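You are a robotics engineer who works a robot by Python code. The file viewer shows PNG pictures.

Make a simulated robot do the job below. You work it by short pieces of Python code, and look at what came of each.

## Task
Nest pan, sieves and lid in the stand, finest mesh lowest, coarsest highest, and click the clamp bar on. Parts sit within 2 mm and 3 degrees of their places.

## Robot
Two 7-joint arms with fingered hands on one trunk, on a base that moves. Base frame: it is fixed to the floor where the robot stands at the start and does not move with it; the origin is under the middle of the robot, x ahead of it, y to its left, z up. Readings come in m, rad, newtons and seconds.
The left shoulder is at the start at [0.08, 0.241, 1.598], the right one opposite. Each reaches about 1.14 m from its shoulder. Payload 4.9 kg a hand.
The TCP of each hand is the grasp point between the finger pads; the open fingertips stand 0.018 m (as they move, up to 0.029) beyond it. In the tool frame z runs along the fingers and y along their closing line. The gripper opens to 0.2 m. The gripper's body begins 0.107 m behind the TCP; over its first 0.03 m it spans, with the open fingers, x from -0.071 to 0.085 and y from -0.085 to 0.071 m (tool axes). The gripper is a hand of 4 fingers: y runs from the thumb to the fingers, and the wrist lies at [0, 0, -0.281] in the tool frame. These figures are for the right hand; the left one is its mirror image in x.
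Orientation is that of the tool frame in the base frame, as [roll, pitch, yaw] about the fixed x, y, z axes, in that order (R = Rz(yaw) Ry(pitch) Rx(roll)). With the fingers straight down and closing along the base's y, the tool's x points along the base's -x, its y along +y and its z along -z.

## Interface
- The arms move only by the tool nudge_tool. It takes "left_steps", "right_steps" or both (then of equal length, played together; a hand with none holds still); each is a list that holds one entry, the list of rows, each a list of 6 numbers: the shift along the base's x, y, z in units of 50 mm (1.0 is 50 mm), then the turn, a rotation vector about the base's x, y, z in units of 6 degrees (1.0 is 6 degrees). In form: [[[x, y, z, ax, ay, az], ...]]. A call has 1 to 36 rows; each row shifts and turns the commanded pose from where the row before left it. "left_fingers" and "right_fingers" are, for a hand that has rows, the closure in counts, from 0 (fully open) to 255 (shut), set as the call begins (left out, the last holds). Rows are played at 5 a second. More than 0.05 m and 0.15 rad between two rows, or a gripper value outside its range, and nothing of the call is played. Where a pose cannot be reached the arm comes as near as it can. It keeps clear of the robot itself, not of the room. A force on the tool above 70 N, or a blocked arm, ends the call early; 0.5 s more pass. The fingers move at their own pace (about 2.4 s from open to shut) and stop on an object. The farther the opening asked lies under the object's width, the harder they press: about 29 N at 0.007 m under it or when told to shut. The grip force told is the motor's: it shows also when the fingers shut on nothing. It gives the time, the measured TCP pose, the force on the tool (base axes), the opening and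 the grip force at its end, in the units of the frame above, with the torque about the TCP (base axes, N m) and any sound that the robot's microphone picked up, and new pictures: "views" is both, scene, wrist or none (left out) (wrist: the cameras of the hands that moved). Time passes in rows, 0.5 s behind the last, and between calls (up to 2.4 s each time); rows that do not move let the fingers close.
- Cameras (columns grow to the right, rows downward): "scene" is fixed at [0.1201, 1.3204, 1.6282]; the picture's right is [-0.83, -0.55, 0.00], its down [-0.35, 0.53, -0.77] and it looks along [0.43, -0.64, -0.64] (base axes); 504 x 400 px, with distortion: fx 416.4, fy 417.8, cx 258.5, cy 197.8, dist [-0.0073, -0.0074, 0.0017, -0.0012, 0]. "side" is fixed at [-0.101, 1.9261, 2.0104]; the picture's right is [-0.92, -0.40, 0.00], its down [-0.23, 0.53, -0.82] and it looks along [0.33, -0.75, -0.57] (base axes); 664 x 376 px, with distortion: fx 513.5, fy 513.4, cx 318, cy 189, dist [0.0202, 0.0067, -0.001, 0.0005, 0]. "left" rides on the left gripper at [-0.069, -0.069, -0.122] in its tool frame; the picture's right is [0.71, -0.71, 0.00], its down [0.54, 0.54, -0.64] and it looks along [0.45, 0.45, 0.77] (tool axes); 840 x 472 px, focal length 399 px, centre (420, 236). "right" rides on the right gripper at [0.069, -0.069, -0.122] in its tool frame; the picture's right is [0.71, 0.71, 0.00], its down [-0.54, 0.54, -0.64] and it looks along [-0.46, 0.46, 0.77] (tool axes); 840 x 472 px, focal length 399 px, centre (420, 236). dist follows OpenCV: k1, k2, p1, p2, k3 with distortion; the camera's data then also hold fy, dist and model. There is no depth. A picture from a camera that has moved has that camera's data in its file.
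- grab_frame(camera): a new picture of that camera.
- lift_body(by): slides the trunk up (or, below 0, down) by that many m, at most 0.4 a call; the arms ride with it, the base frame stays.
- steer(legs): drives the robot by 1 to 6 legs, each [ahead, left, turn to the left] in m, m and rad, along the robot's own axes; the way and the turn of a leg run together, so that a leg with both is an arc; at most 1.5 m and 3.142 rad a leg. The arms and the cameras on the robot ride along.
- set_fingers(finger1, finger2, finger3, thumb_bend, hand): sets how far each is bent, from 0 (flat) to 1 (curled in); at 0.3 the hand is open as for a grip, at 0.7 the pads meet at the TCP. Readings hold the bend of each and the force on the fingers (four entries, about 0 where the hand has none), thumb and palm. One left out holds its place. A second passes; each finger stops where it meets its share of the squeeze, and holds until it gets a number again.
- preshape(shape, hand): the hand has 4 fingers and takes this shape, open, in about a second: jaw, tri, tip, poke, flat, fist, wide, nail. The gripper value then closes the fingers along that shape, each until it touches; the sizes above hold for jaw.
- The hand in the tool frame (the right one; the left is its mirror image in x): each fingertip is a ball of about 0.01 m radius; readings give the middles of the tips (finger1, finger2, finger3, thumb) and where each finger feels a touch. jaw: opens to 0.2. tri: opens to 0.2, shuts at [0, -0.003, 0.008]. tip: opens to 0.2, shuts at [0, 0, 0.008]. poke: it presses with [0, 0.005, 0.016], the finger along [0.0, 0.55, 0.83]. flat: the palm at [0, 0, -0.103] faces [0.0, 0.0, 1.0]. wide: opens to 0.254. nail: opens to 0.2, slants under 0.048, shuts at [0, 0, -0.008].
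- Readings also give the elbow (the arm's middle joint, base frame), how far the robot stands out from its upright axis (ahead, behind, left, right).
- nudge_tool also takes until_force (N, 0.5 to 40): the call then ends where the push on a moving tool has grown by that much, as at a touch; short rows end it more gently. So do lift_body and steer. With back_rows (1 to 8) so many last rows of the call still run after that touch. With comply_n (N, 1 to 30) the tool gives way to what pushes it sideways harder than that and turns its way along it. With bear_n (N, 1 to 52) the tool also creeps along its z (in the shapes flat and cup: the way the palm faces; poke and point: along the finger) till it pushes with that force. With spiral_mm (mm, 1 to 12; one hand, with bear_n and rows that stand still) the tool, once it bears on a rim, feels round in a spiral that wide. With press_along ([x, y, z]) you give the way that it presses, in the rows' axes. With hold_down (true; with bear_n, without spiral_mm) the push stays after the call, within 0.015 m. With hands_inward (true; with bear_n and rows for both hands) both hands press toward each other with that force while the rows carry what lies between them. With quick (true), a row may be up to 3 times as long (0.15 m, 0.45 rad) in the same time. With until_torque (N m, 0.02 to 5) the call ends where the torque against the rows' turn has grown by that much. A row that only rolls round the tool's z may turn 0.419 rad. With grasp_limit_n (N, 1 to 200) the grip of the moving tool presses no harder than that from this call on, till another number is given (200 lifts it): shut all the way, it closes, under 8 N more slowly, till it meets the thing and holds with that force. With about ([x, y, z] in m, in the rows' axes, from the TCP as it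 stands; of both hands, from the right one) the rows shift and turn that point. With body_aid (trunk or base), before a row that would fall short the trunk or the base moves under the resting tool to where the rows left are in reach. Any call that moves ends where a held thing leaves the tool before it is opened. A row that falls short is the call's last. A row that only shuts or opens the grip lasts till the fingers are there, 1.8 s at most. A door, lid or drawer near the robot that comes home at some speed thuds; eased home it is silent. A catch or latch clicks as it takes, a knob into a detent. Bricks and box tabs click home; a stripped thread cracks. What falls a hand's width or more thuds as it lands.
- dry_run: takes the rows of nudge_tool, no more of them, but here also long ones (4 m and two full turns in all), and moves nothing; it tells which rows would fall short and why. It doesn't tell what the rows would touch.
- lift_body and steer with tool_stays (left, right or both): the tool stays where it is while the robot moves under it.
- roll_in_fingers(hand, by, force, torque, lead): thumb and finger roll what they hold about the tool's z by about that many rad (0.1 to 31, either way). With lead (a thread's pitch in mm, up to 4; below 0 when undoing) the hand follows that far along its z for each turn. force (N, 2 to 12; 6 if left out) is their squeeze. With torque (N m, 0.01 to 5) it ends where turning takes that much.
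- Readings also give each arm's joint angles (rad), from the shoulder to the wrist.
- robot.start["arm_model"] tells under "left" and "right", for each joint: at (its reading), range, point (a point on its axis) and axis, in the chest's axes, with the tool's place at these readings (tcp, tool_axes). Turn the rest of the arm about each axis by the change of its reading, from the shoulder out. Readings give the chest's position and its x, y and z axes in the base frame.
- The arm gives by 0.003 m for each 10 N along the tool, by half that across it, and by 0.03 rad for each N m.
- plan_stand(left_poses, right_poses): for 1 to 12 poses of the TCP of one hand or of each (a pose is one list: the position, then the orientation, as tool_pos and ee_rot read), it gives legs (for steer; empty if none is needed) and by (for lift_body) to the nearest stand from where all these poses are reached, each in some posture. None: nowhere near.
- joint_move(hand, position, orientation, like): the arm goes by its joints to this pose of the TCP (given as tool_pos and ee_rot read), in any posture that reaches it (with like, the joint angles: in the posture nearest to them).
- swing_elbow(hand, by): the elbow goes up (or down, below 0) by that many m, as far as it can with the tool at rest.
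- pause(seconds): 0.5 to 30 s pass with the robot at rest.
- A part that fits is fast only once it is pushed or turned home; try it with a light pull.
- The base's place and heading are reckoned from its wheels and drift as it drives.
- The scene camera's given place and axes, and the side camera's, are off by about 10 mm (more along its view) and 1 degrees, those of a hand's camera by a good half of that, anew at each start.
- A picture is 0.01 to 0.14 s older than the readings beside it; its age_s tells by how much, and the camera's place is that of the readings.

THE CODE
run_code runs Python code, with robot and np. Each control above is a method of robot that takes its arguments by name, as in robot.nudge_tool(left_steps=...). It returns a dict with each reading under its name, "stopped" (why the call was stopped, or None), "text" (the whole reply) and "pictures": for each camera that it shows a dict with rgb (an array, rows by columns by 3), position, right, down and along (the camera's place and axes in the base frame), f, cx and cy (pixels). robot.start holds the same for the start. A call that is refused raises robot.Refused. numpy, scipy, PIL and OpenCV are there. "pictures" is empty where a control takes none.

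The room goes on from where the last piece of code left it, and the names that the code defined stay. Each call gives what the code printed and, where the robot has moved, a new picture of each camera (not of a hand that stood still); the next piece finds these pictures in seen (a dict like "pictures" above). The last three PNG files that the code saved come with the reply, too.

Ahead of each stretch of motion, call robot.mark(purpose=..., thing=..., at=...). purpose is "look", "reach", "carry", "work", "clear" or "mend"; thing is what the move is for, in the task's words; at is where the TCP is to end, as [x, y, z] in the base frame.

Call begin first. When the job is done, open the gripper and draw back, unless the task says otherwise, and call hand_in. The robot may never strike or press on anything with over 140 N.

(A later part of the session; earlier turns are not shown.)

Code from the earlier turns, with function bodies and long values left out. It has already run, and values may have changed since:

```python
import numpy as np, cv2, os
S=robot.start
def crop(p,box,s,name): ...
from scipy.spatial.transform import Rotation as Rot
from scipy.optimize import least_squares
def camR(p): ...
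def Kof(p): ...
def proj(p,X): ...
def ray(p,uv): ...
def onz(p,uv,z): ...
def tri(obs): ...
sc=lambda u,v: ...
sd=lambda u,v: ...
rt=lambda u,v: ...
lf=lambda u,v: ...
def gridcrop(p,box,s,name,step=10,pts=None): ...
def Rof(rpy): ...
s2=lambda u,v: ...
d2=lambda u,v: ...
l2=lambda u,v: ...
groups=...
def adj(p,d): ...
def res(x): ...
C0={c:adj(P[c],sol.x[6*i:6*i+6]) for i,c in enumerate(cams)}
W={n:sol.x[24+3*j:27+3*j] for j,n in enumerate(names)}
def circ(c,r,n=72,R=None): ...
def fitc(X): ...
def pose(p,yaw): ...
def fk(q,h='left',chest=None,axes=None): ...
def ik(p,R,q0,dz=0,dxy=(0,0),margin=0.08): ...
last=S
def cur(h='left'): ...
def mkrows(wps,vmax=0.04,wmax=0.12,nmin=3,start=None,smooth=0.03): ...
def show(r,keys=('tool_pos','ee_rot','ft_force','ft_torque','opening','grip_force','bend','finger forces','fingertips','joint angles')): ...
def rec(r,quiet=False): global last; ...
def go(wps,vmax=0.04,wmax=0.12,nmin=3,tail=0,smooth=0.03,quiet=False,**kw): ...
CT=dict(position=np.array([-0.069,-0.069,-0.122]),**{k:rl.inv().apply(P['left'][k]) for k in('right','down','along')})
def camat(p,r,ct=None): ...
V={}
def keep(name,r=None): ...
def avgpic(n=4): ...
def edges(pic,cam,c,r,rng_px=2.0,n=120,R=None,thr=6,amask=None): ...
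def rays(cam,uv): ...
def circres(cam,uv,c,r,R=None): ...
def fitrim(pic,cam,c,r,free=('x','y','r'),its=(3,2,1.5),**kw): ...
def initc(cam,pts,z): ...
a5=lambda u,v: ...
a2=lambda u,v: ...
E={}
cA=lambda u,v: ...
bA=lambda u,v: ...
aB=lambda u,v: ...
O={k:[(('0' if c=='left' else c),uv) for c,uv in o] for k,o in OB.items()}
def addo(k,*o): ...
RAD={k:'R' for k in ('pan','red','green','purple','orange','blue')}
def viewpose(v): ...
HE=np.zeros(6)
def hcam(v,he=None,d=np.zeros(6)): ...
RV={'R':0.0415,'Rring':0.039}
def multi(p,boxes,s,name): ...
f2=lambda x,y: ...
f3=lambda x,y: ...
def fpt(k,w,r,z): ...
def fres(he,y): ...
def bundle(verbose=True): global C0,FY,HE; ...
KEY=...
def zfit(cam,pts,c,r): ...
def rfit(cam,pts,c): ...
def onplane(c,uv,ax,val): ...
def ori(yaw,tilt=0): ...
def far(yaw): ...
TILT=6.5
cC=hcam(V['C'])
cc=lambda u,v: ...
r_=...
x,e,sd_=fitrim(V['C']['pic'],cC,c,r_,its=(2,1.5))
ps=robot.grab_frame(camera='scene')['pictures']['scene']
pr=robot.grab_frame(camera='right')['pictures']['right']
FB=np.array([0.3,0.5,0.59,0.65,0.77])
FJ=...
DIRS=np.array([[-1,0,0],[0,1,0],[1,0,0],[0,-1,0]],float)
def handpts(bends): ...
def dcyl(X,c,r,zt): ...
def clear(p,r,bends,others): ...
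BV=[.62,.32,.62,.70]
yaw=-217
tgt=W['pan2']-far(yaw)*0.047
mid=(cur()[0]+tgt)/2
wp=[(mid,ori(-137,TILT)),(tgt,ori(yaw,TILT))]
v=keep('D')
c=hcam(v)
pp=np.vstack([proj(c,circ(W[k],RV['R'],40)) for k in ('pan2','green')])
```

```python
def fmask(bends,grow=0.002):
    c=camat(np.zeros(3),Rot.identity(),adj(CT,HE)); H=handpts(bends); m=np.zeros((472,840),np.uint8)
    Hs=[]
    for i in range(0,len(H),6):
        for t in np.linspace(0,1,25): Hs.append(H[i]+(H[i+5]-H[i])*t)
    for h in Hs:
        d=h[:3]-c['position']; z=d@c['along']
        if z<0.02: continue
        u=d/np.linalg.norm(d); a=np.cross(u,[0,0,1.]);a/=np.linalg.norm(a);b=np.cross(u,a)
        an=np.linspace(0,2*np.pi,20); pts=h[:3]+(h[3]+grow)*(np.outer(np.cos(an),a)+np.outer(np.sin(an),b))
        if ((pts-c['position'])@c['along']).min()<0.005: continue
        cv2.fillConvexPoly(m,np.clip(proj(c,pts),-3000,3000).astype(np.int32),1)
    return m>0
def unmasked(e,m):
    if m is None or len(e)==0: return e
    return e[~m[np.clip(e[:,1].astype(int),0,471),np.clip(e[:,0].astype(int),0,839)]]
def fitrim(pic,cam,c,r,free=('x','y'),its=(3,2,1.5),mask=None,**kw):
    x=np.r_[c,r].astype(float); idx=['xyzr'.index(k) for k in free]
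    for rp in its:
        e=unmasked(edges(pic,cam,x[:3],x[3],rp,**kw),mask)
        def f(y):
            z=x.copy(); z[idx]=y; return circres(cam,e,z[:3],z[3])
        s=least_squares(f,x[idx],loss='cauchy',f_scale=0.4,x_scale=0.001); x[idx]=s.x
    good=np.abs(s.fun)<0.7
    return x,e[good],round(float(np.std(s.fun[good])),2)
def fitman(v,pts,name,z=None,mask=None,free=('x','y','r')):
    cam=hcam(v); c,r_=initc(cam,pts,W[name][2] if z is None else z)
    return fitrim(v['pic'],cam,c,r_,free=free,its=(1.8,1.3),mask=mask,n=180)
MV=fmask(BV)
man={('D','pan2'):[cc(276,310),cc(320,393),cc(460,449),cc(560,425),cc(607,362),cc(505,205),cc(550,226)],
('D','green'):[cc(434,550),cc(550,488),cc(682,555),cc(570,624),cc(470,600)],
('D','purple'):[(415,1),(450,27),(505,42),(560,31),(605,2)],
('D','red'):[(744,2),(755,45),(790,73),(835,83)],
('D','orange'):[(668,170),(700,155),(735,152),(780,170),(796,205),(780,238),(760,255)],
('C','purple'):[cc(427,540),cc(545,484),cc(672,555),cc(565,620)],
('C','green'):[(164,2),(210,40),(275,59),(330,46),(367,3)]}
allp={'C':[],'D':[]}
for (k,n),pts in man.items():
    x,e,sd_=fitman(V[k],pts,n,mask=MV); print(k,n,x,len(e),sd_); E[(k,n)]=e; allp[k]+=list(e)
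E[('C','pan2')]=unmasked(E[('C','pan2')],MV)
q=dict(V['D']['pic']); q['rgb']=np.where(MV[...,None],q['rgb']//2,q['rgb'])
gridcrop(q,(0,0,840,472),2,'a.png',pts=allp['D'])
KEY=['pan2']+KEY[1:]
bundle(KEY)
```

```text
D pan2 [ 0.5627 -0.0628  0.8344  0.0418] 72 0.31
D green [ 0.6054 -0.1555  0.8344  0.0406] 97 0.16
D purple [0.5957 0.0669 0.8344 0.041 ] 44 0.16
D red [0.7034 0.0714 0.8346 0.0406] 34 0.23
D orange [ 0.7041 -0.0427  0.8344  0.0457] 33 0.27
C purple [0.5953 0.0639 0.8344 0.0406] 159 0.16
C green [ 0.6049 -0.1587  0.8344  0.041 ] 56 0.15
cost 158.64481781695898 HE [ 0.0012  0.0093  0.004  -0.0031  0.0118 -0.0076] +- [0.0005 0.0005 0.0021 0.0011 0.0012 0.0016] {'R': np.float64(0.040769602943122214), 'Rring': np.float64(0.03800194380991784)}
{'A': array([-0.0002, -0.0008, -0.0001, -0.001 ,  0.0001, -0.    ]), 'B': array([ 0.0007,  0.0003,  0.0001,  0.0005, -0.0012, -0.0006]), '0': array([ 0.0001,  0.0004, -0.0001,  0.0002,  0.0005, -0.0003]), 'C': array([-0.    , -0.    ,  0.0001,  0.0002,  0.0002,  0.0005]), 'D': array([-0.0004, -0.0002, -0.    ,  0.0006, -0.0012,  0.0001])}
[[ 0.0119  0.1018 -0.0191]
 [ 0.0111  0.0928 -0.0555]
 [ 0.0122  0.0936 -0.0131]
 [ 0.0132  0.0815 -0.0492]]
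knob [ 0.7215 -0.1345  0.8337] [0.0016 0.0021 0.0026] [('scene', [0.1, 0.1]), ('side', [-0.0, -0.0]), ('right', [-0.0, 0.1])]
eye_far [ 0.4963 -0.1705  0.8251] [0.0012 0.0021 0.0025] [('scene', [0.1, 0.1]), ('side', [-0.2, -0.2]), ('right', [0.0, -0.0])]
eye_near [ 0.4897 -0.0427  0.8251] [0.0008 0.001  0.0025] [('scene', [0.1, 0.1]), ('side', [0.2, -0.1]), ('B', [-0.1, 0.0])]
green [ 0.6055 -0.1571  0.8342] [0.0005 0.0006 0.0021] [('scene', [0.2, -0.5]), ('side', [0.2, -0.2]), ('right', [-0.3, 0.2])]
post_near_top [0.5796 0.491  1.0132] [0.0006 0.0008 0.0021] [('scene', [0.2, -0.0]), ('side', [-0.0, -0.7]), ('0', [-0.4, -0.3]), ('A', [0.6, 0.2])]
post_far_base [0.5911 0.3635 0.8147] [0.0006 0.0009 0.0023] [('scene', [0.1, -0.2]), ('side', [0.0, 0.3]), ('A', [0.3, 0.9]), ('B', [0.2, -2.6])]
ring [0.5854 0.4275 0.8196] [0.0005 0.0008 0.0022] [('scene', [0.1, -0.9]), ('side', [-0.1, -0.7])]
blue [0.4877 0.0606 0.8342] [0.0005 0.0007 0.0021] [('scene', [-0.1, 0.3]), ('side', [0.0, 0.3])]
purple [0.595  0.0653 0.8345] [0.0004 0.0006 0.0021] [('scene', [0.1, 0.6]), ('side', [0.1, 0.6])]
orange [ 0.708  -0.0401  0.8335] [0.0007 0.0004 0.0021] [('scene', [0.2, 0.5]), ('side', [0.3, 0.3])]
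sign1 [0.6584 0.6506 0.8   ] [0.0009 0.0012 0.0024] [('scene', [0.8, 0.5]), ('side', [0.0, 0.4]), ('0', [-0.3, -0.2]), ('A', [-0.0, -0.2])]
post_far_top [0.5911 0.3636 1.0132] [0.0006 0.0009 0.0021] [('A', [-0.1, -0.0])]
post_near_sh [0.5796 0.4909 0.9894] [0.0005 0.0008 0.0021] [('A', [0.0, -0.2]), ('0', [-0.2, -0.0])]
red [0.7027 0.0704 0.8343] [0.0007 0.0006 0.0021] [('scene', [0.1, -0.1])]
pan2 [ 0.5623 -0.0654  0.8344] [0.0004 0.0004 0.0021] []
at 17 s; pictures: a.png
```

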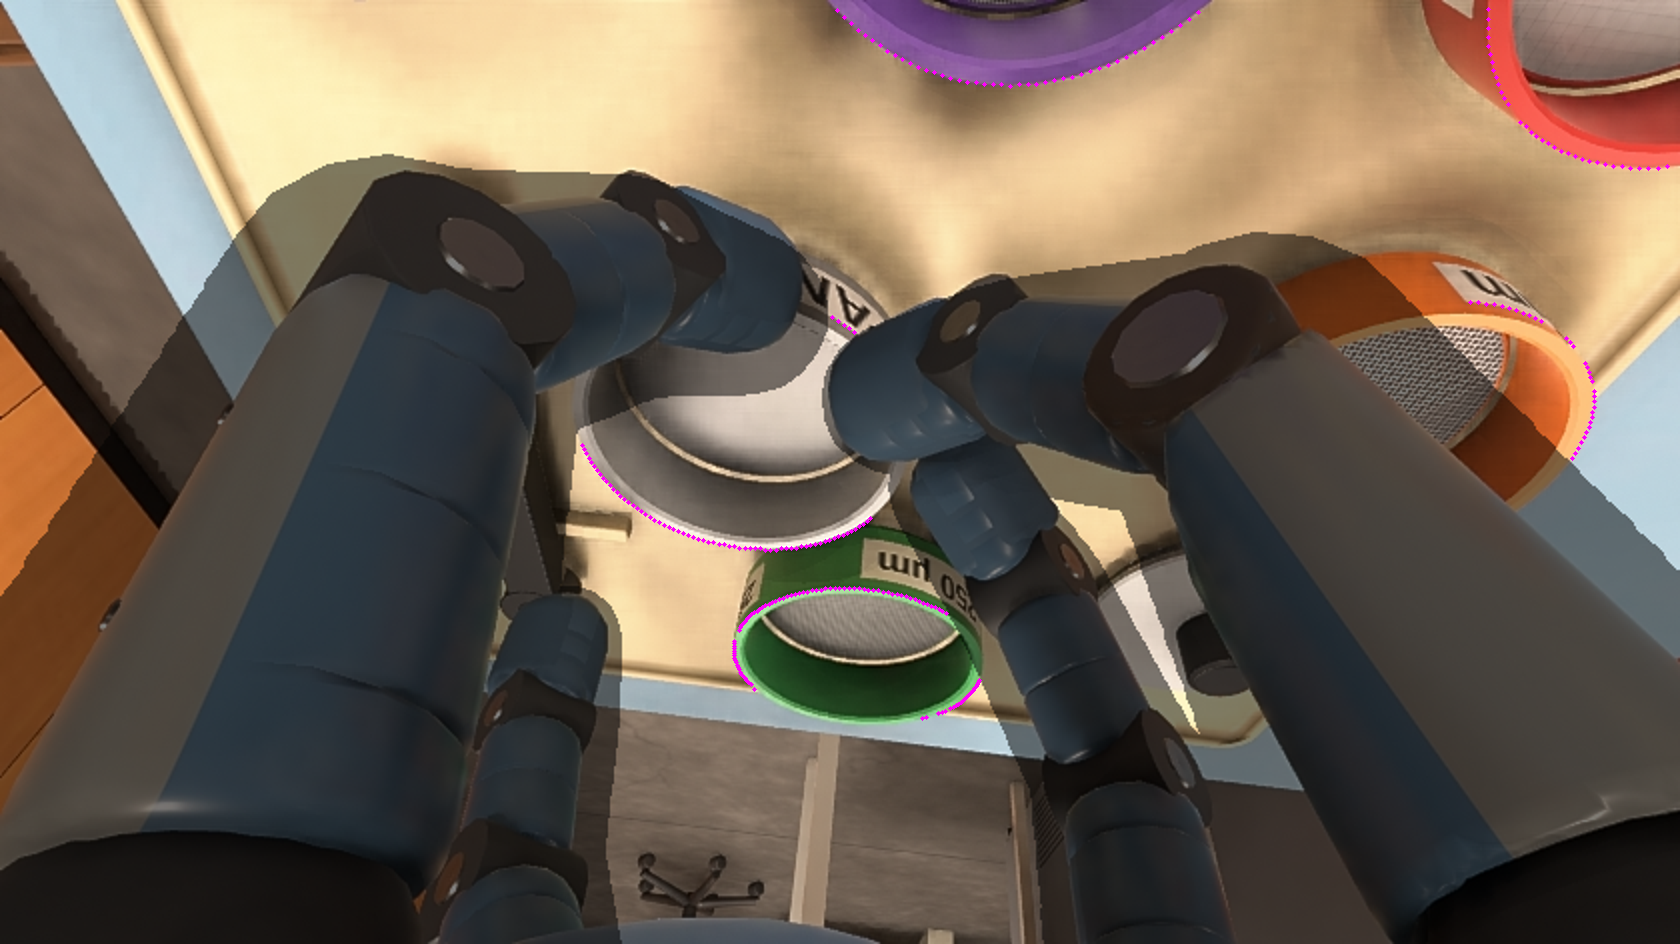

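```python
del E[('D','orange')]
bundle([])
def reedge(keys,rp=1.3):
    for (k,n) in keys:
        cam=C0[k]; e=edges(V[k]['pic'],cam,W[n],RV[RAD[n]],rp,n=180)
        if k in MASK: e=unmasked(e,MASK[k])
        rr=circres(cam,e,W[n],RV[RAD[n]]); E[(k,n)]=e[np.abs(rr)<1.0]; print(k,n,len(e),len(E[(k,n)]),np.std(rr).round(2))
MASK={'C':MV,'D':MV}
reedge([k for k in E if k[0] in 'CD']+[('D','orange'),('C','red')])
bundle(KEY)
yaw=-217
tgt=W['pan2']-far(yaw)*0.0445; tgt[2]=0.8285
print(tgt,cur()[0],clear(tgt,ori(yaw,TILT),BV,['green','purple','orange','blue','bar']))
```

```text
cost 97.87615233212773 HE [ 0.0012  0.0091  0.0041 -0.0038  0.0117 -0.0071] +- [0.0005 0.0005 0.0021 0.001  0.0012 0.0016] {'R': np.float64(0.04078578544822953), 'Rring': np.float64(0.0379937829723449)}
{'A': array([-0.0002, -0.0007, -0.0001, -0.0009,  0.0002,  0.    ]), 'B': array([ 0.0007,  0.0003,  0.0004, -0.0002, -0.0006, -0.0003]), '0': array([ 0.0001,  0.0004, -0.0001,  0.0002,  0.0004, -0.0003]), 'C': array([-0.0001,  0.    ,  0.0001,  0.0002,  0.0002,  0.0007]), 'D': array([-0.0004, -0.0002, -0.0002, -0.0005, -0.0003, -0.0003])}
[[ 0.0118  0.102  -0.0188]
 [ 0.0112  0.0928 -0.0554]
 [ 0.0121  0.0938 -0.0129]
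 [ 0.0133  0.0814 -0.0492]]
C pan2 81 80 0.26
D pan2 81 81 0.22
D green 99 98 0.25
D purple 44 44 0.18
D red 34 34 0.22
C purple 162 161 0.24
C green 56 56 0.14
D orange 36 17 0.35
C red 55 55 0.28
cost 84.83614998970938 HE [ 0.0012  0.009   0.0042 -0.0042  0.0118 -0.007 ] +- [0.0005 0.0005 0.0021 0.001  0.0011 0.0016] {'R': np.float64(0.04076081941126211), 'Rring': np.float64(0.037993085671246415)}
{'A': array([-0.0002, -0.0007, -0.0001, -0.0009,  0.0003,  0.0001]), 'B': array([ 0.0007,  0.0002,  0.0003, -0.0001, -0.0006, -0.0003]), '0': array([ 0.0001,  0.0004, -0.0001,  0.0001,  0.0004, -0.0003]), 'C': array([-0.0001,  0.    , -0.    , -0.    ,  0.0001,  0.0011]), 'D': array([-0.0004, -0.0002, -0.0001, -0.0007, -0.0003, -0.0004])}
[[ 0.0118  0.1022 -0.0186]
 [ 0.0112  0.0929 -0.0552]
 [ 0.0121  0.0941 -0.0126]
 [ 0.0133  0.0815 -0.0491]]
knob [ 0.7213 -0.1348  0.8338] [0.0016 0.0021 0.0026] [('scene', [0.1, 0.1]), ('side', [-0.0, -0.0]), ('right', [-0.0, 0.1])]
eye_far [ 0.4961 -0.1707  0.8251] [0.0012 0.0021 0.0025] [('scene', [0.1, 0.1]), ('side', [-0.2, -0.2]), ('right', [0.0, -0.0])]
eye_near [ 0.4896 -0.0428  0.8251] [0.0008 0.001  0.0025] [('scene', [0.1, 0.1]), ('side', [0.2, -0.1]), ('B', [-0.1, 0.0])]
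green [ 0.6054 -0.1572  0.8342] [0.0005 0.0006 0.0021] [('scene', [0.2, -0.4]), ('side', [0.2, -0.2]), ('right', [-0.3, 0.2])]
post_near_top [0.5797 0.4909 1.0131] [0.0005 0.0007 0.0021] [('scene', [0.2, 0.0]), ('side', [-0.0, -0.7]), ('0', [-0.4, -0.3]), ('A', [0.4, 0.2])]
post_far_base [0.5911 0.3634 0.8147] [0.0006 0.0009 0.0023] [('scene', [0.1, -0.2]), ('side', [0.0, 0.3]), ('A', [0.4, 0.9]), ('B', [0.3, -2.5])]
ring [0.5855 0.4274 0.8197] [0.0005 0.0008 0.0022] [('scene', [0.1, -0.9]), ('side', [-0.1, -0.7])]
blue [0.4877 0.0605 0.8342] [0.0005 0.0007 0.0021] [('scene', [-0.1, 0.2]), ('side', [-0.0, 0.3])]
purple [0.5951 0.0654 0.8343] [0.0004 0.0006 0.0021] [('scene', [0.1, 0.6]), ('side', [0.1, 0.6])]
orange [ 0.7077 -0.0408  0.8343] [0.0007 0.0004 0.0021] [('scene', [0.3, 0.3]), ('side', [0.4, 0.2])]
sign1 [0.6586 0.6506 0.8001] [0.0009 0.0012 0.0024] [('scene', [0.8, 0.5]), ('side', [0.0, 0.4]), ('0', [-0.3, -0.2]), ('A', [0.0, -0.2])]
post_far_top [0.5911 0.3636 1.0131] [0.0006 0.0009 0.0021] [('A', [-0.2, 0.0])]
post_near_sh [0.5798 0.4908 0.9893] [0.0005 0.0007 0.0021] [('A', [-0.0, -0.2]), ('0', [-0.2, 0.0])]
red [0.7025 0.0703 0.8342] [0.0007 0.0006 0.0021] [('scene', [0.1, 0.0])]
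pan2 [ 0.5622 -0.0655  0.8343] [0.0004 0.0004 0.0021] []
[ 0.589  -0.03    0.8285] [ 0.5894 -0.0287  0.864 ] {'green': np.float64(0.036955202245091204), 'purple': np.float64(0.014034256272141834), 'orange': np.float64(0.024138481712286282), 'blue': np.float64(0.027835308217288336), 'bar': np.float64(0.012535814396206303)}
at 17 s; pictures: none, as the robot has not moved
```

```python
tgt=W['pan2']-far(yaw)*0.0458; tgt[2]=0.8285
r=go([(tgt,ori(yaw,TILT))],vmax=0.008,until_force=4,grasp_limit_n=12,tail=1)
v=keep('E')
c=hcam(v)
gridcrop(v['pic'],(200,100,620,420),3,'a.png',pts=proj(c,circ(W['pan2'],RV['R'],40)))
gridcrop(robot.grab_frame(camera='scene')['pictures']['scene'],(320,80,420,170),8,'b.png')
```

```text
stopped: None t 18.9
  tool_pos [0.5901, -0.0299, 0.8287]
  ee_rot [3.026, 0.002, -0.648]
  ft_force [-0.3, 0.1, 0.4]
  ft_torque [-0.04, -0.03, 0.0]
  opening 0.0177
  grip_force 0.2
  bend [0.62, 0.32, 0.62, 0.69]
  finger forces [0.1, 0.0, 0.0, 0.1, 0.1, 0.0]
  fingertips [[-0.0314, 0.0005, 0.0088], [-0.0007, 0.1033, 0.0087], [0.0303, -0.0003, 0.0072], [-0.0005, -0.0049, -0.0033]]
  joint angles [-1.119, 0.459, 1.105, 1.199, -0.309, -1.487, -2.11]
  ["left joints allow a turn about the tool's z of: [1.047, -5.585]"]
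at 19 s; pictures: scene, left, side, a.png, b.png
```

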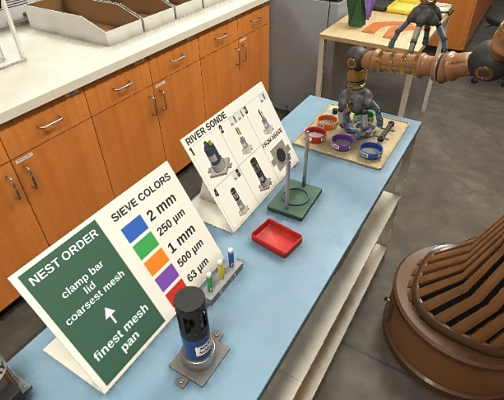

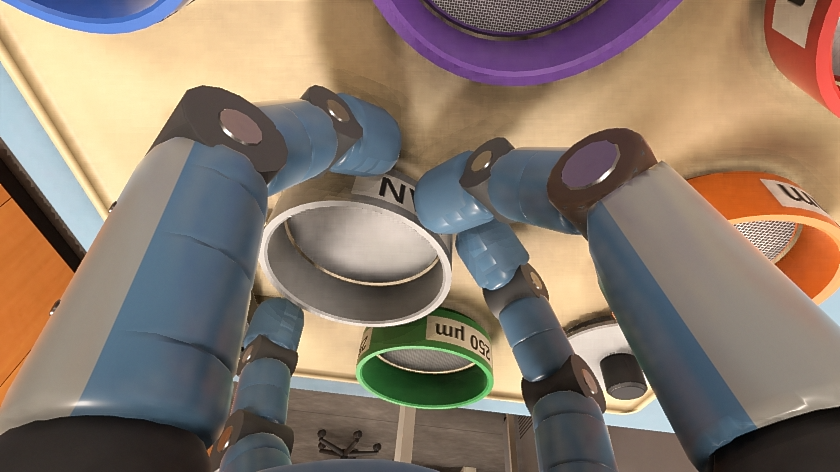

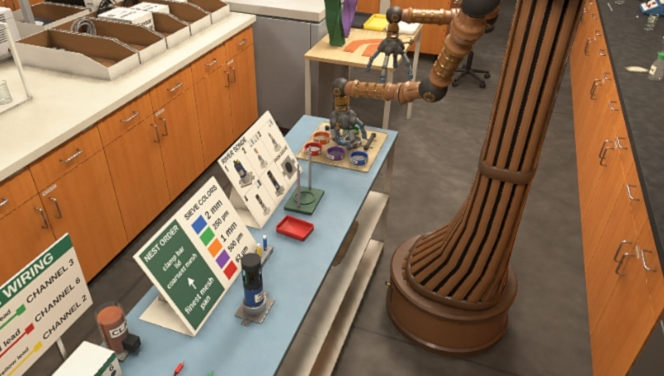

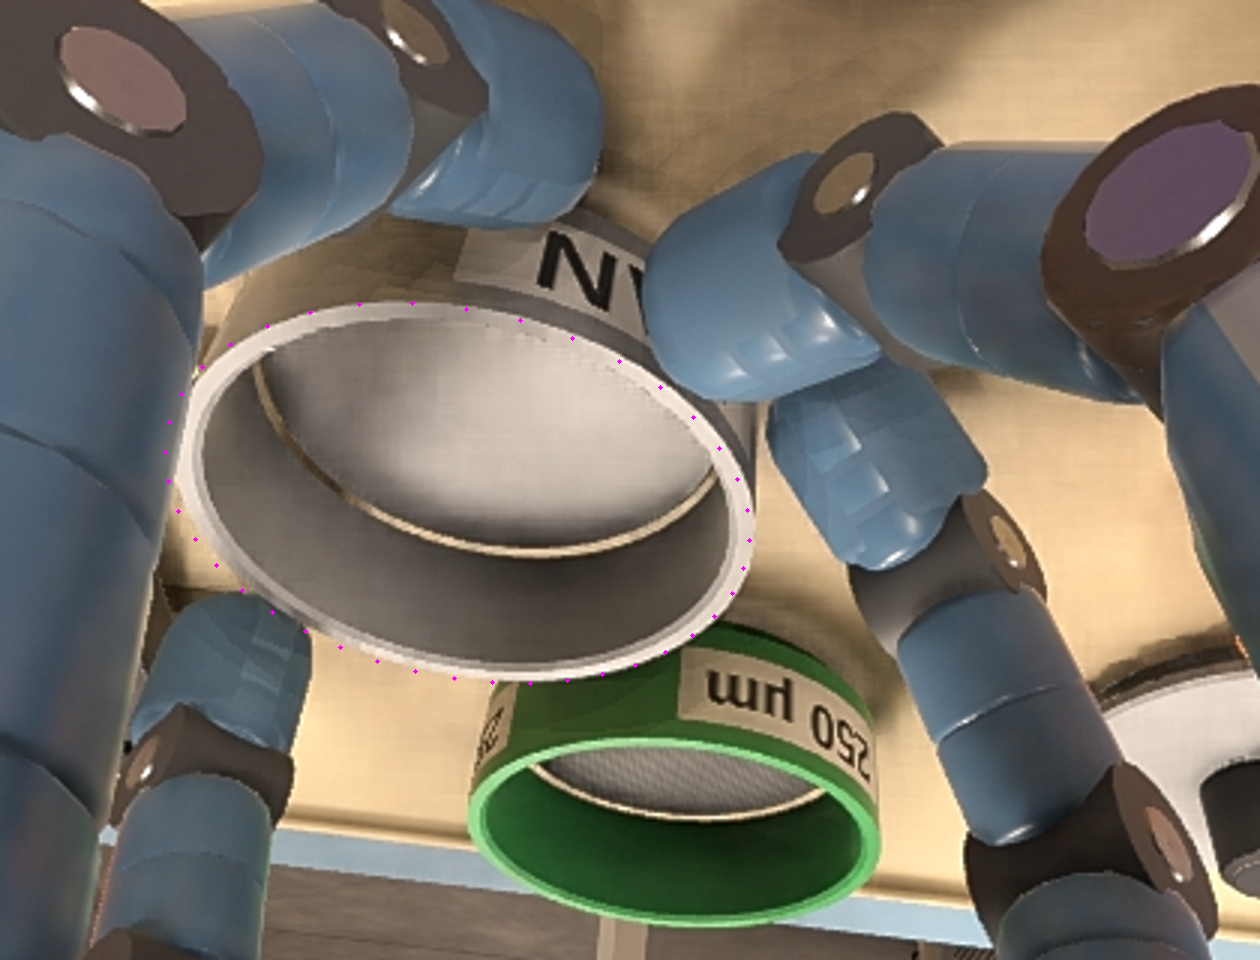

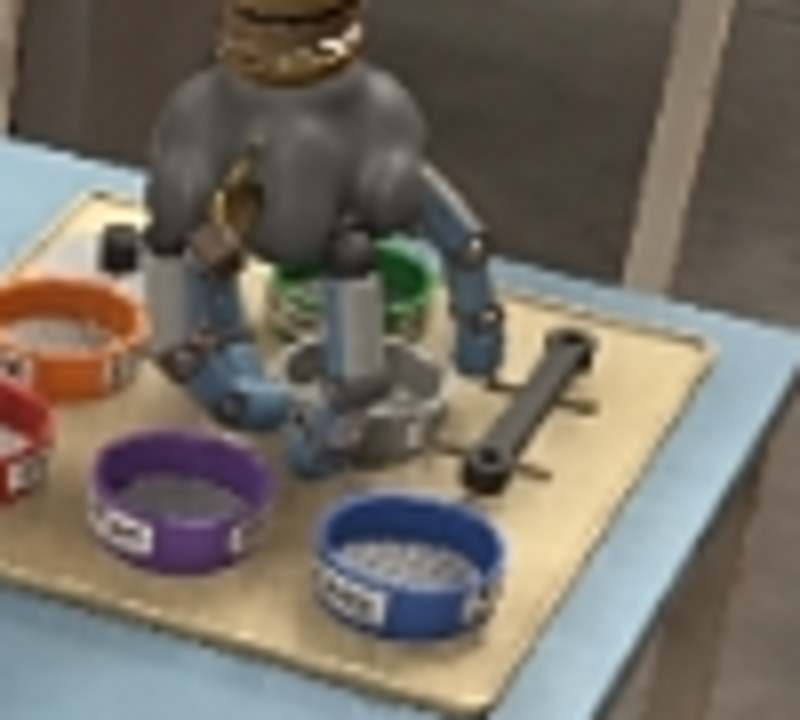

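```python
r=rec(robot.set_fingers(finger2=0.45,hand='left'))
print([l for l in r['text'].split('\n') if l.startswith('left') and ('touch' in l or 'feel' in l)], [k for k in r if k not in S])
v=keep('F')
c=hcam(v)
gridcrop(v['pic'],(200,100,620,420),3,'a.png',pts=proj(c,circ(W['pan2'],RV['R'],40)))
```

```text
stopped: None t 20.2
  tool_pos [0.5901, -0.0299, 0.8288]
  ee_rot [3.026, 0.002, -0.648]
  ft_force [-0.2, -0.1, 0.6]
  ft_torque [0.0, 0.02, 0.0]
  opening 0.0171
  grip_force 0.5
  bend [0.62, 0.38, 0.62, 0.7]
  finger forces [0.0, 0.8, 0.2, 0.1, 0.3, 0.0]
  fingertips [[-0.0314, 0.0005, 0.0088], [0.0002, 0.09, 0.0118], [0.0303, -0.0003, 0.0072], [-0.0001, -0.0086, 0.0]]
  joint angles [-1.119, 0.459, 1.105, 1.199, -0.309, -1.487, -2.11]
['left_touch: [-, [0.0004, 0.0807, 0.0091], -, -]'] ['left_mean force', 'left_touch', 'right_mean force']
at 20 s; pictures: scene, side, a.png
```

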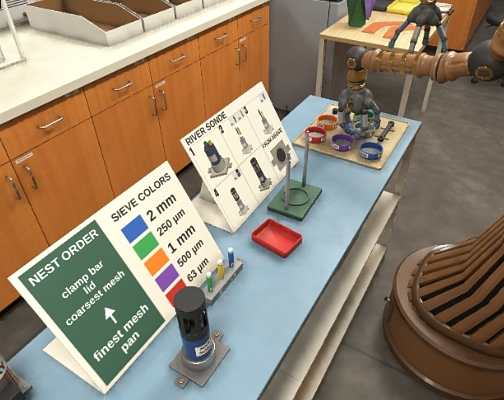

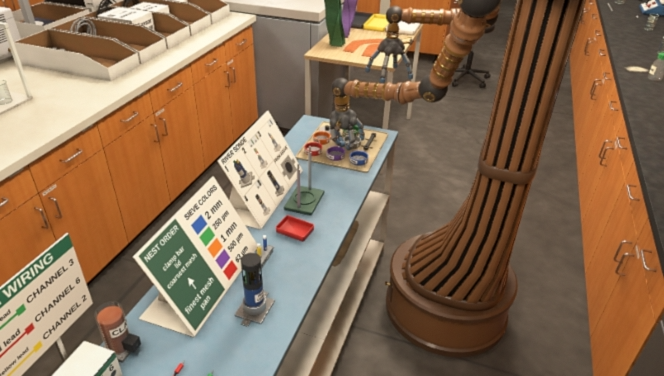

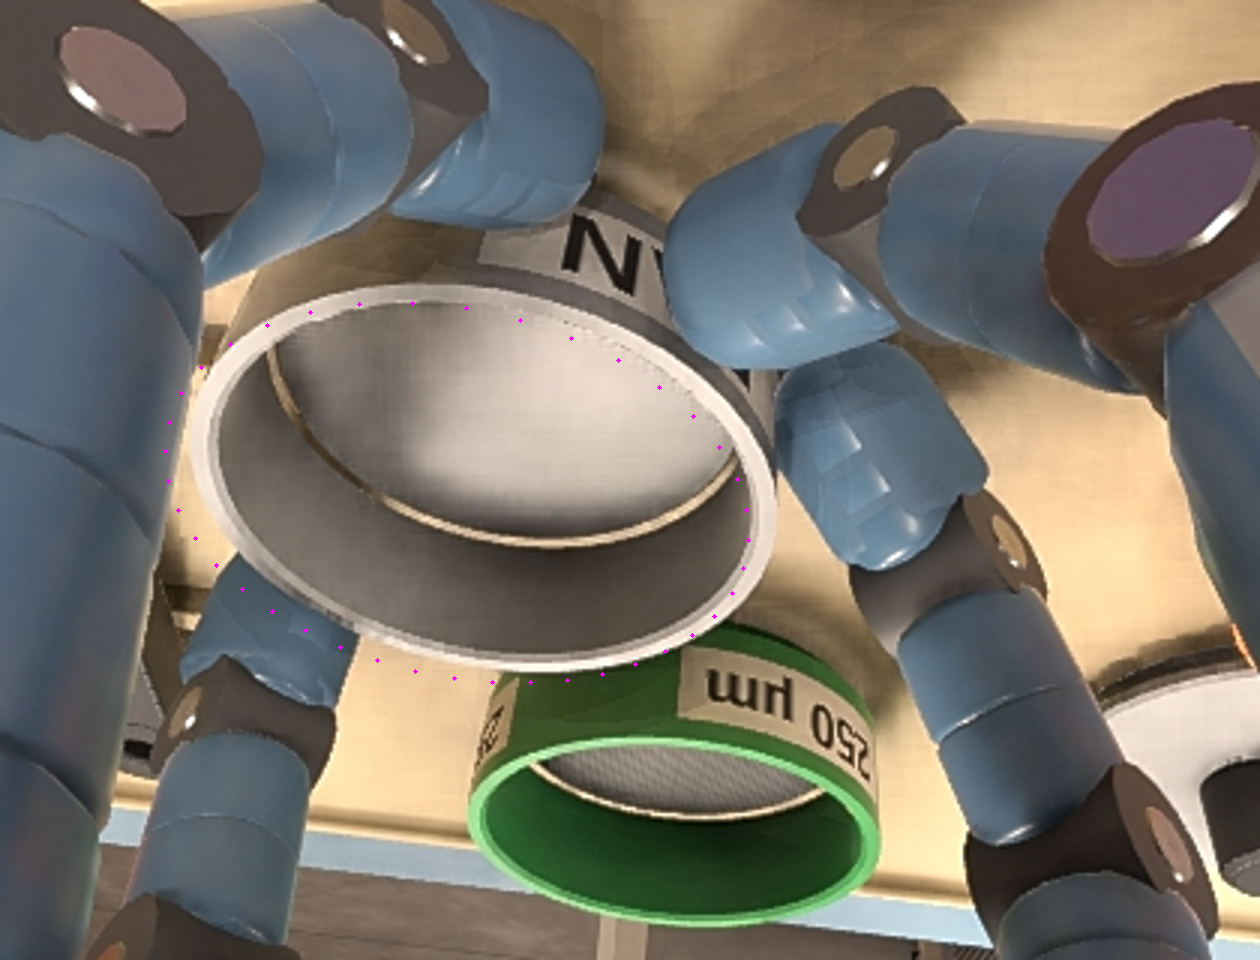

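```python
r=rec(robot.pause(seconds=0.7)); print(r.get('left_touch'))
v=keep('F')
c=hcam(v)
gridcrop(v['pic'],(200,100,620,420),3,'a.png',pts=proj(c,circ(W['pan2'],RV['R'],40)))
```

```text
stopped: None t 21.0
  tool_pos [0.5902, -0.0298, 0.8286]
  ee_rot [3.027, 0.002, -0.647]
  ft_force [0.8, 0.8, 0.7]
  ft_torque [-0.03, 0.0, 0.01]
  opening 0.0169
  grip_force 1.4
  bend [0.62, 0.38, 0.62, 0.7]
  finger forces [0.0, 1.8, 0.5, 0.1, 1.9, 0.1]
  fingertips [[-0.0314, 0.0005, 0.0088], [0.0002, 0.089, 0.0122], [0.0284, 0.0001, 0.0074], [-0.0001, -0.0065, 0.0021]]
  joint angles [-1.119, 0.459, 1.105, 1.199, -0.309, -1.487, -2.11]
[None, [-0.001, 0.0805, 0.0112], [0.0237, 0.007, 0.0084], [0.0002, 0.0012, 0.0018]]
at 21 s; pictures: scene, side, a.png
```

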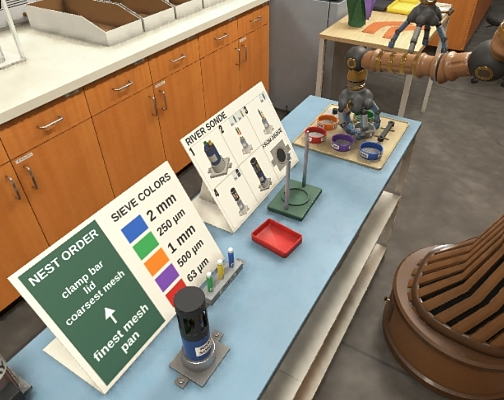

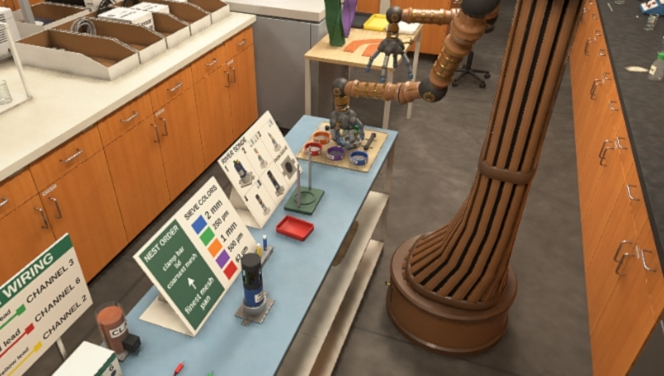

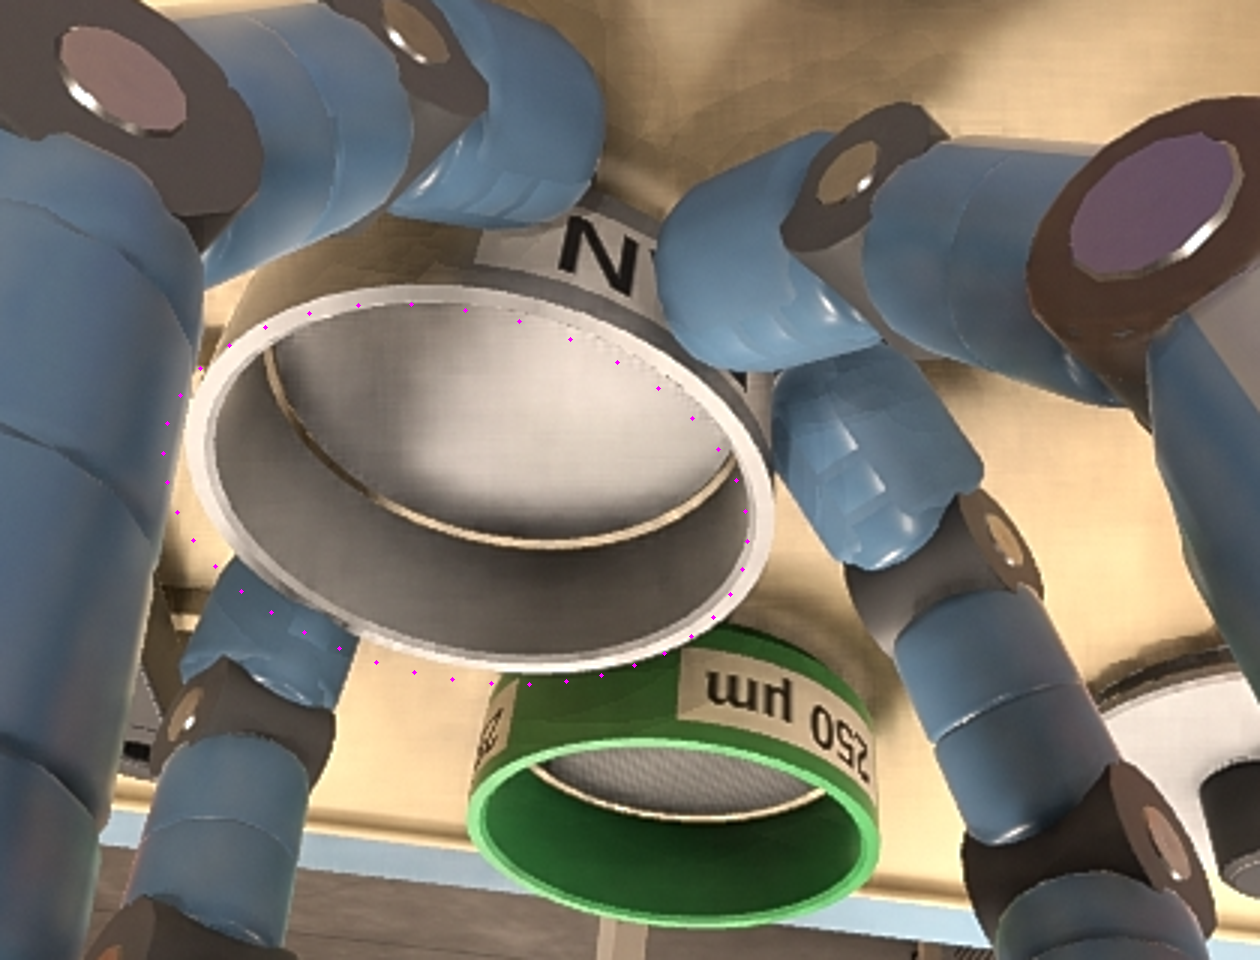

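```python
r=rec(robot.set_fingers(finger1=0.66,finger2=0.46,finger3=0.66,thumb_bend=0.73,hand='left')); print(r.get('left_touch'))
```

```text
stopped: None t 21.9
  tool_pos [0.5901, -0.0298, 0.8286]
  ee_rot [3.027, 0.002, -0.647]
  ft_force [0.1, 0.2, 0.5]
  ft_torque [0.04, 0.01, 0.0]
  opening 0.011
  grip_force 8.8
  bend [0.64, 0.35, 0.65, 0.75]
  finger forces [0.0, 8.5, 0.1, 0.0, 8.6, 0.1]
  fingertips [[-0.0242, 0.0001, 0.0081], [-0.0003, 0.0969, 0.0104], [0.0222, 0.0002, 0.0081], [0.0003, 0.0021, -0.0034]]
  joint angles [-1.119, 0.459, 1.105, 1.199, -0.309, -1.487, -2.11]
[None, [-0.0001, 0.0905, 0.003], None, [0.0012, 0.009, -0.0016]]
at 22 s; pictures: scene, left, side
```

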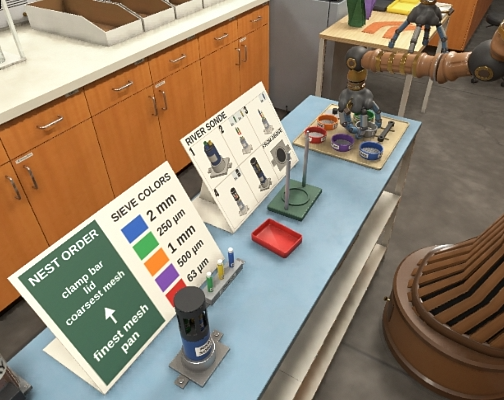

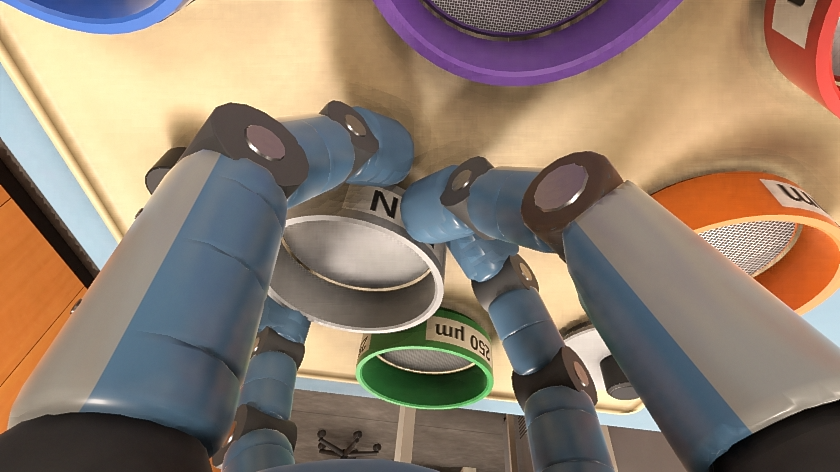

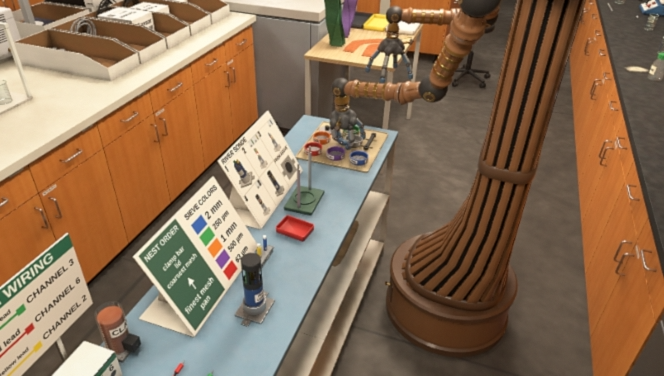

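```python
def tiltR(t): return Rot.from_rotvec([t[0],t[1],0]).as_matrix()
def fit5(v,c0,t0=(0,0),r=None,mask=None,its=(3,2,1.3),n=200,amask=None,prior=0.05):
    cam=hcam(v); r=r or RV['R']; x=np.r_[c0,t0].astype(float)
    for rp in its:
        e=unmasked(edges(v['pic'],cam,x[:3],r,rp,n=n,R=tiltR(x[3:]),amask=amask),mask)
        s=least_squares(lambda y:np.r_[circres(cam,e,y[:3],r,tiltR(y[3:])),y[3:]/prior*0.3],x,loss='cauchy',f_scale=0.4,x_scale=[.001]*3+[.01]*2); x=s.x
    g=np.abs(s.fun[:-2])<0.7
    return x,e[g],round(float(np.std(s.fun[:-2][g])),2)
def init5(v,pts,c0,r=None,prior=0.05):
    cam=hcam(v); r=r or RV['R']
    s=least_squares(lambda y:np.r_[circres(cam,np.array(pts,float),y[:3],r,tiltR(y[3:])),y[3:]/prior*0.5],np.r_[c0,0,0],x_scale=[.001]*3+[.01]*2); return s.x
v=keep('G'); v['pic']=avgpic(3)
gridcrop(v['pic'],(230,150,500,370),5,'a.png')
```

```text
at 22 s; pictures: a.png
```

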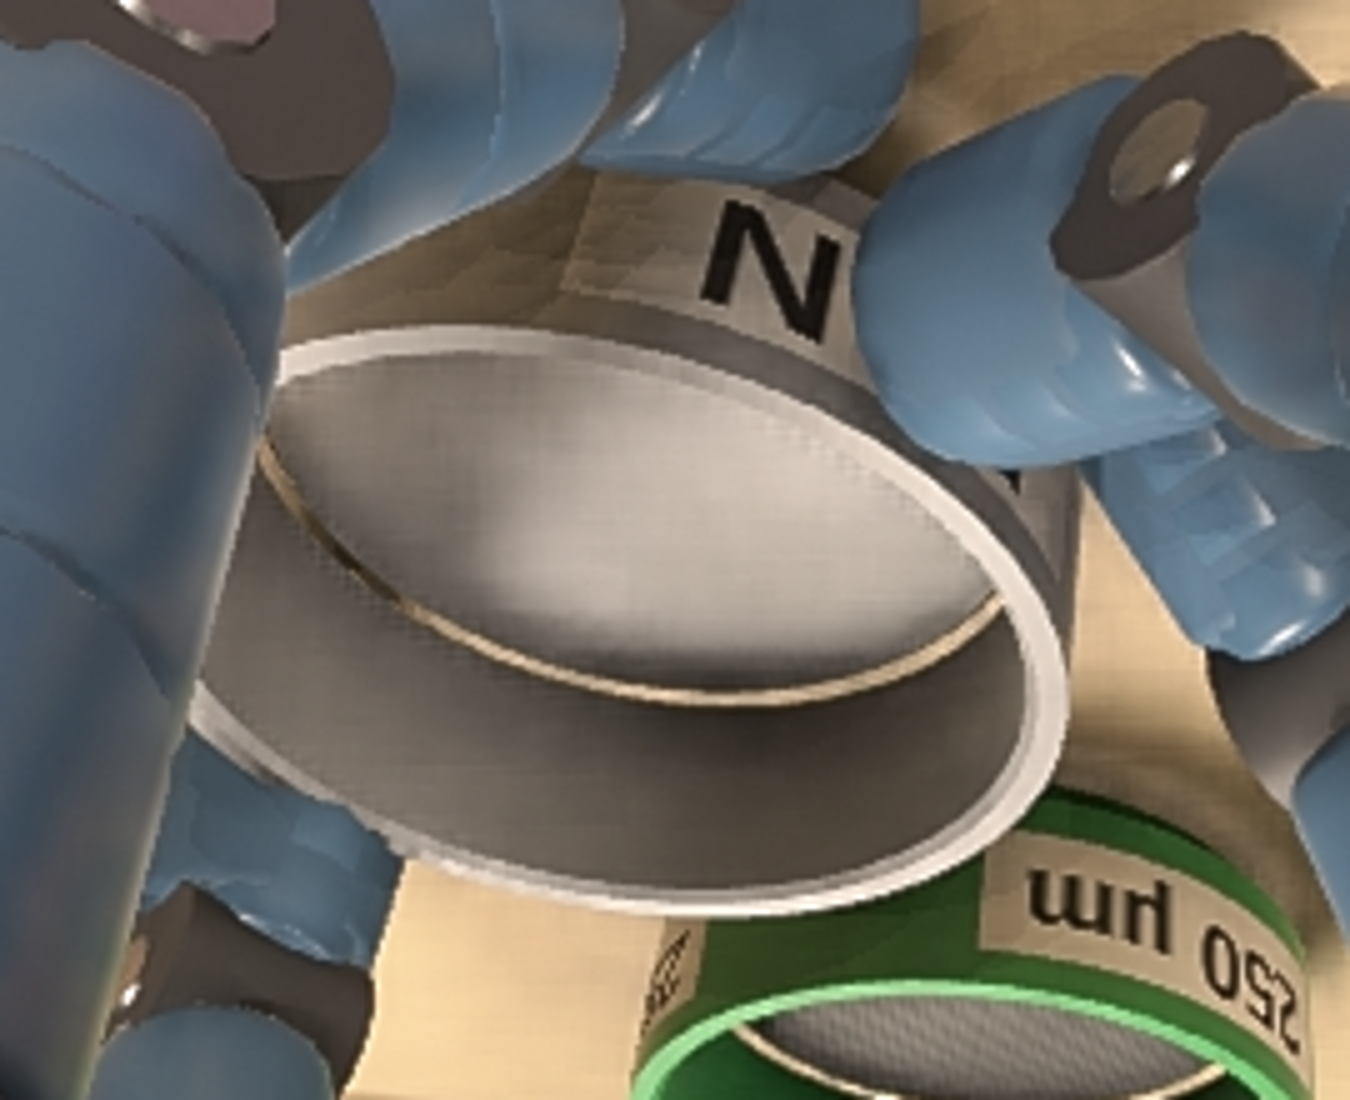

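```python
g5=lambda u,v:(230+u/5,150+v/5)
pts=[g5(283,347),g5(450,325),g5(620,340),g5(800,398),g5(1000,530),g5(1070,700),g5(1000,835),g5(850,902),g5(700,918),g5(450,877),g5(195,728)]
x0=init5(v,pts,W['pan2']); x,e,sd_=fit5(v,x0[:3],x0[3:],its=(1.5,1.2),mask=fmask(last['left_bend'],-0.002))
print(x0,x,np.degrees(x[3:]),len(e),sd_)
def intool(v,x):
    p,r=viewpose(v); return r.inv().apply(x[:3]-p), r.inv().apply(tiltR(x[3:])[:,2])
print(intool(v,x))
gridcrop(v['pic'],(230,150,500,370),4,'a.png',pts=e)
```

```text
[ 0.5607 -0.0688  0.8368  0.0324 -0.0106] [ 0.5606 -0.0687  0.837   0.039  -0.0186] [ 2.2341 -1.0677] 130 0.19
(array([ 0.0004,  0.0495, -0.0027]), array([ 0.0076,  0.1567, -0.9876]))
at 22 s; pictures: a.png
```

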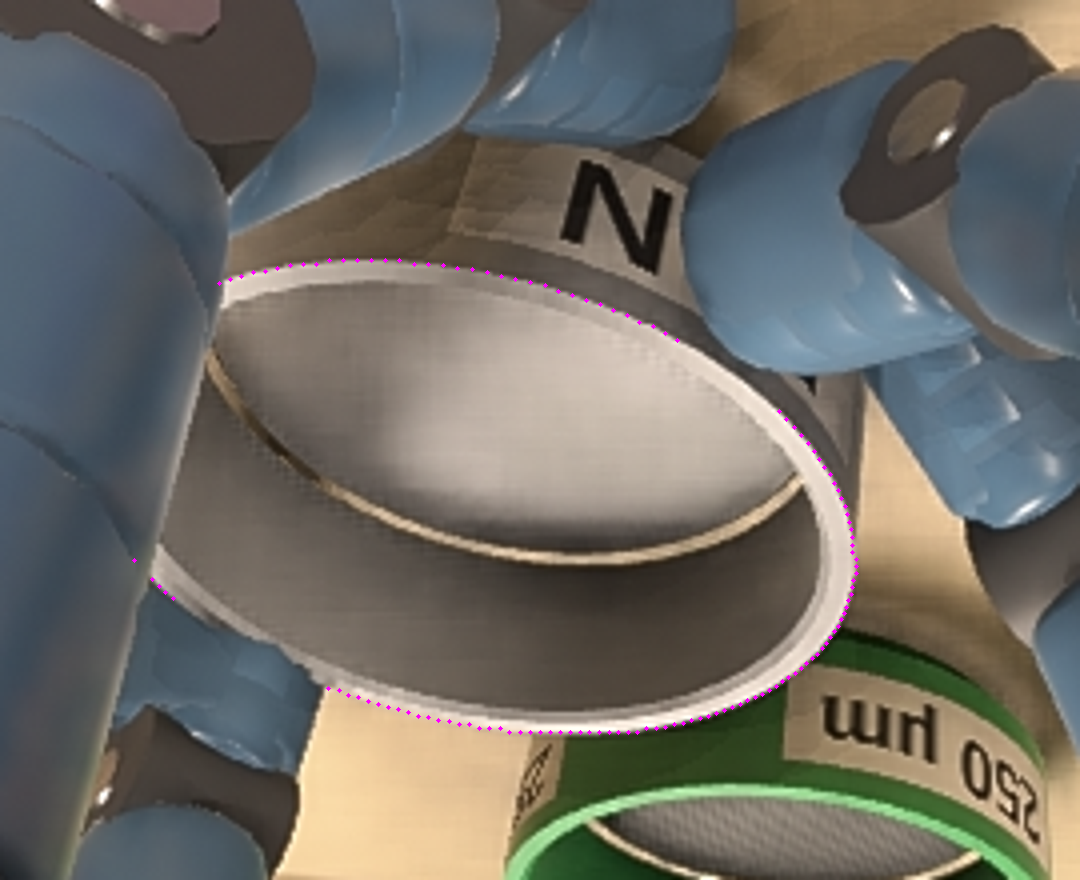

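```python
robot.mark(purpose="carry",thing="pan",at=[0.536,0.423,0.836])
p,r0=cur()
r=go([(p+[0,0,0.025],None),(p+[-0.005,0.01,0.06],ori(-210,9))],vmax=0.02,wmax=0.06,smooth=0.012,tail=1); print(r.get('left_touch'))
HELD=intool(V['G'],x)
def held_guess(v,H=None):
    H=H or HELD; p,r=viewpose(v); n=r.apply(H[1]); return p+r.apply(H[0]),np.array([-n[1],n[0]])
def measure_held(name,H=None,its=(3,2,1.3),png='a.png'):
    v=keep(name); v['pic']=avgpic(3)
    c0,t0=held_guess(v,H); x,e,sd_=fit5(v,c0,t0,mask=fmask(last['left_bend'],-0.002),its=its)
    h=intool(v,x); print('held',x[:3],'tilt deg',np.degrees(x[3:]).round(2),len(e),sd_,'in tool',h)
    if png: gridcrop(v['pic'],(200,60,640,420),3,png,pts=e)
    return h,x
h,x=measure_held('H')
```

```text
stopped: None t 23.5
  tool_pos [0.584, -0.0189, 0.8887]
  ee_rot [2.984, -0.005, -0.52]
  ft_force [-0.1, 0.2, -0.5]
  ft_torque [0.03, 0.01, 0.01]
  opening 0.0109
  grip_force 8.7
  bend [0.65, 0.35, 0.65, 0.75]
  finger forces [0.0, 9.0, 0.1, 0.0, 8.9, 0.0]
  fingertips [[-0.0232, -0.0008, 0.0085], [-0.0003, 0.0969, 0.0104], [0.0222, 0.0002, 0.0081], [0.0, 0.0029, -0.0037]]
  joint angles [-1.204, 0.443, 1.182, 1.405, -0.264, -1.644, -2.032]
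  ["left joints allow a turn about the tool's z of: [1.047, -5.76]"]
[None, [0.0005, 0.0912, 0.0041], None, [0.0006, 0.0103, -0.0017]]
held [ 0.5593 -0.0617  0.8992] tilt deg [0.18 0.11] 128 0.17 in tool (array([ 0.0004,  0.0502, -0.003 ]), array([ 0.0092,  0.1586, -0.9873]))
at 24 s; pictures: scene, left, side, a.png
```

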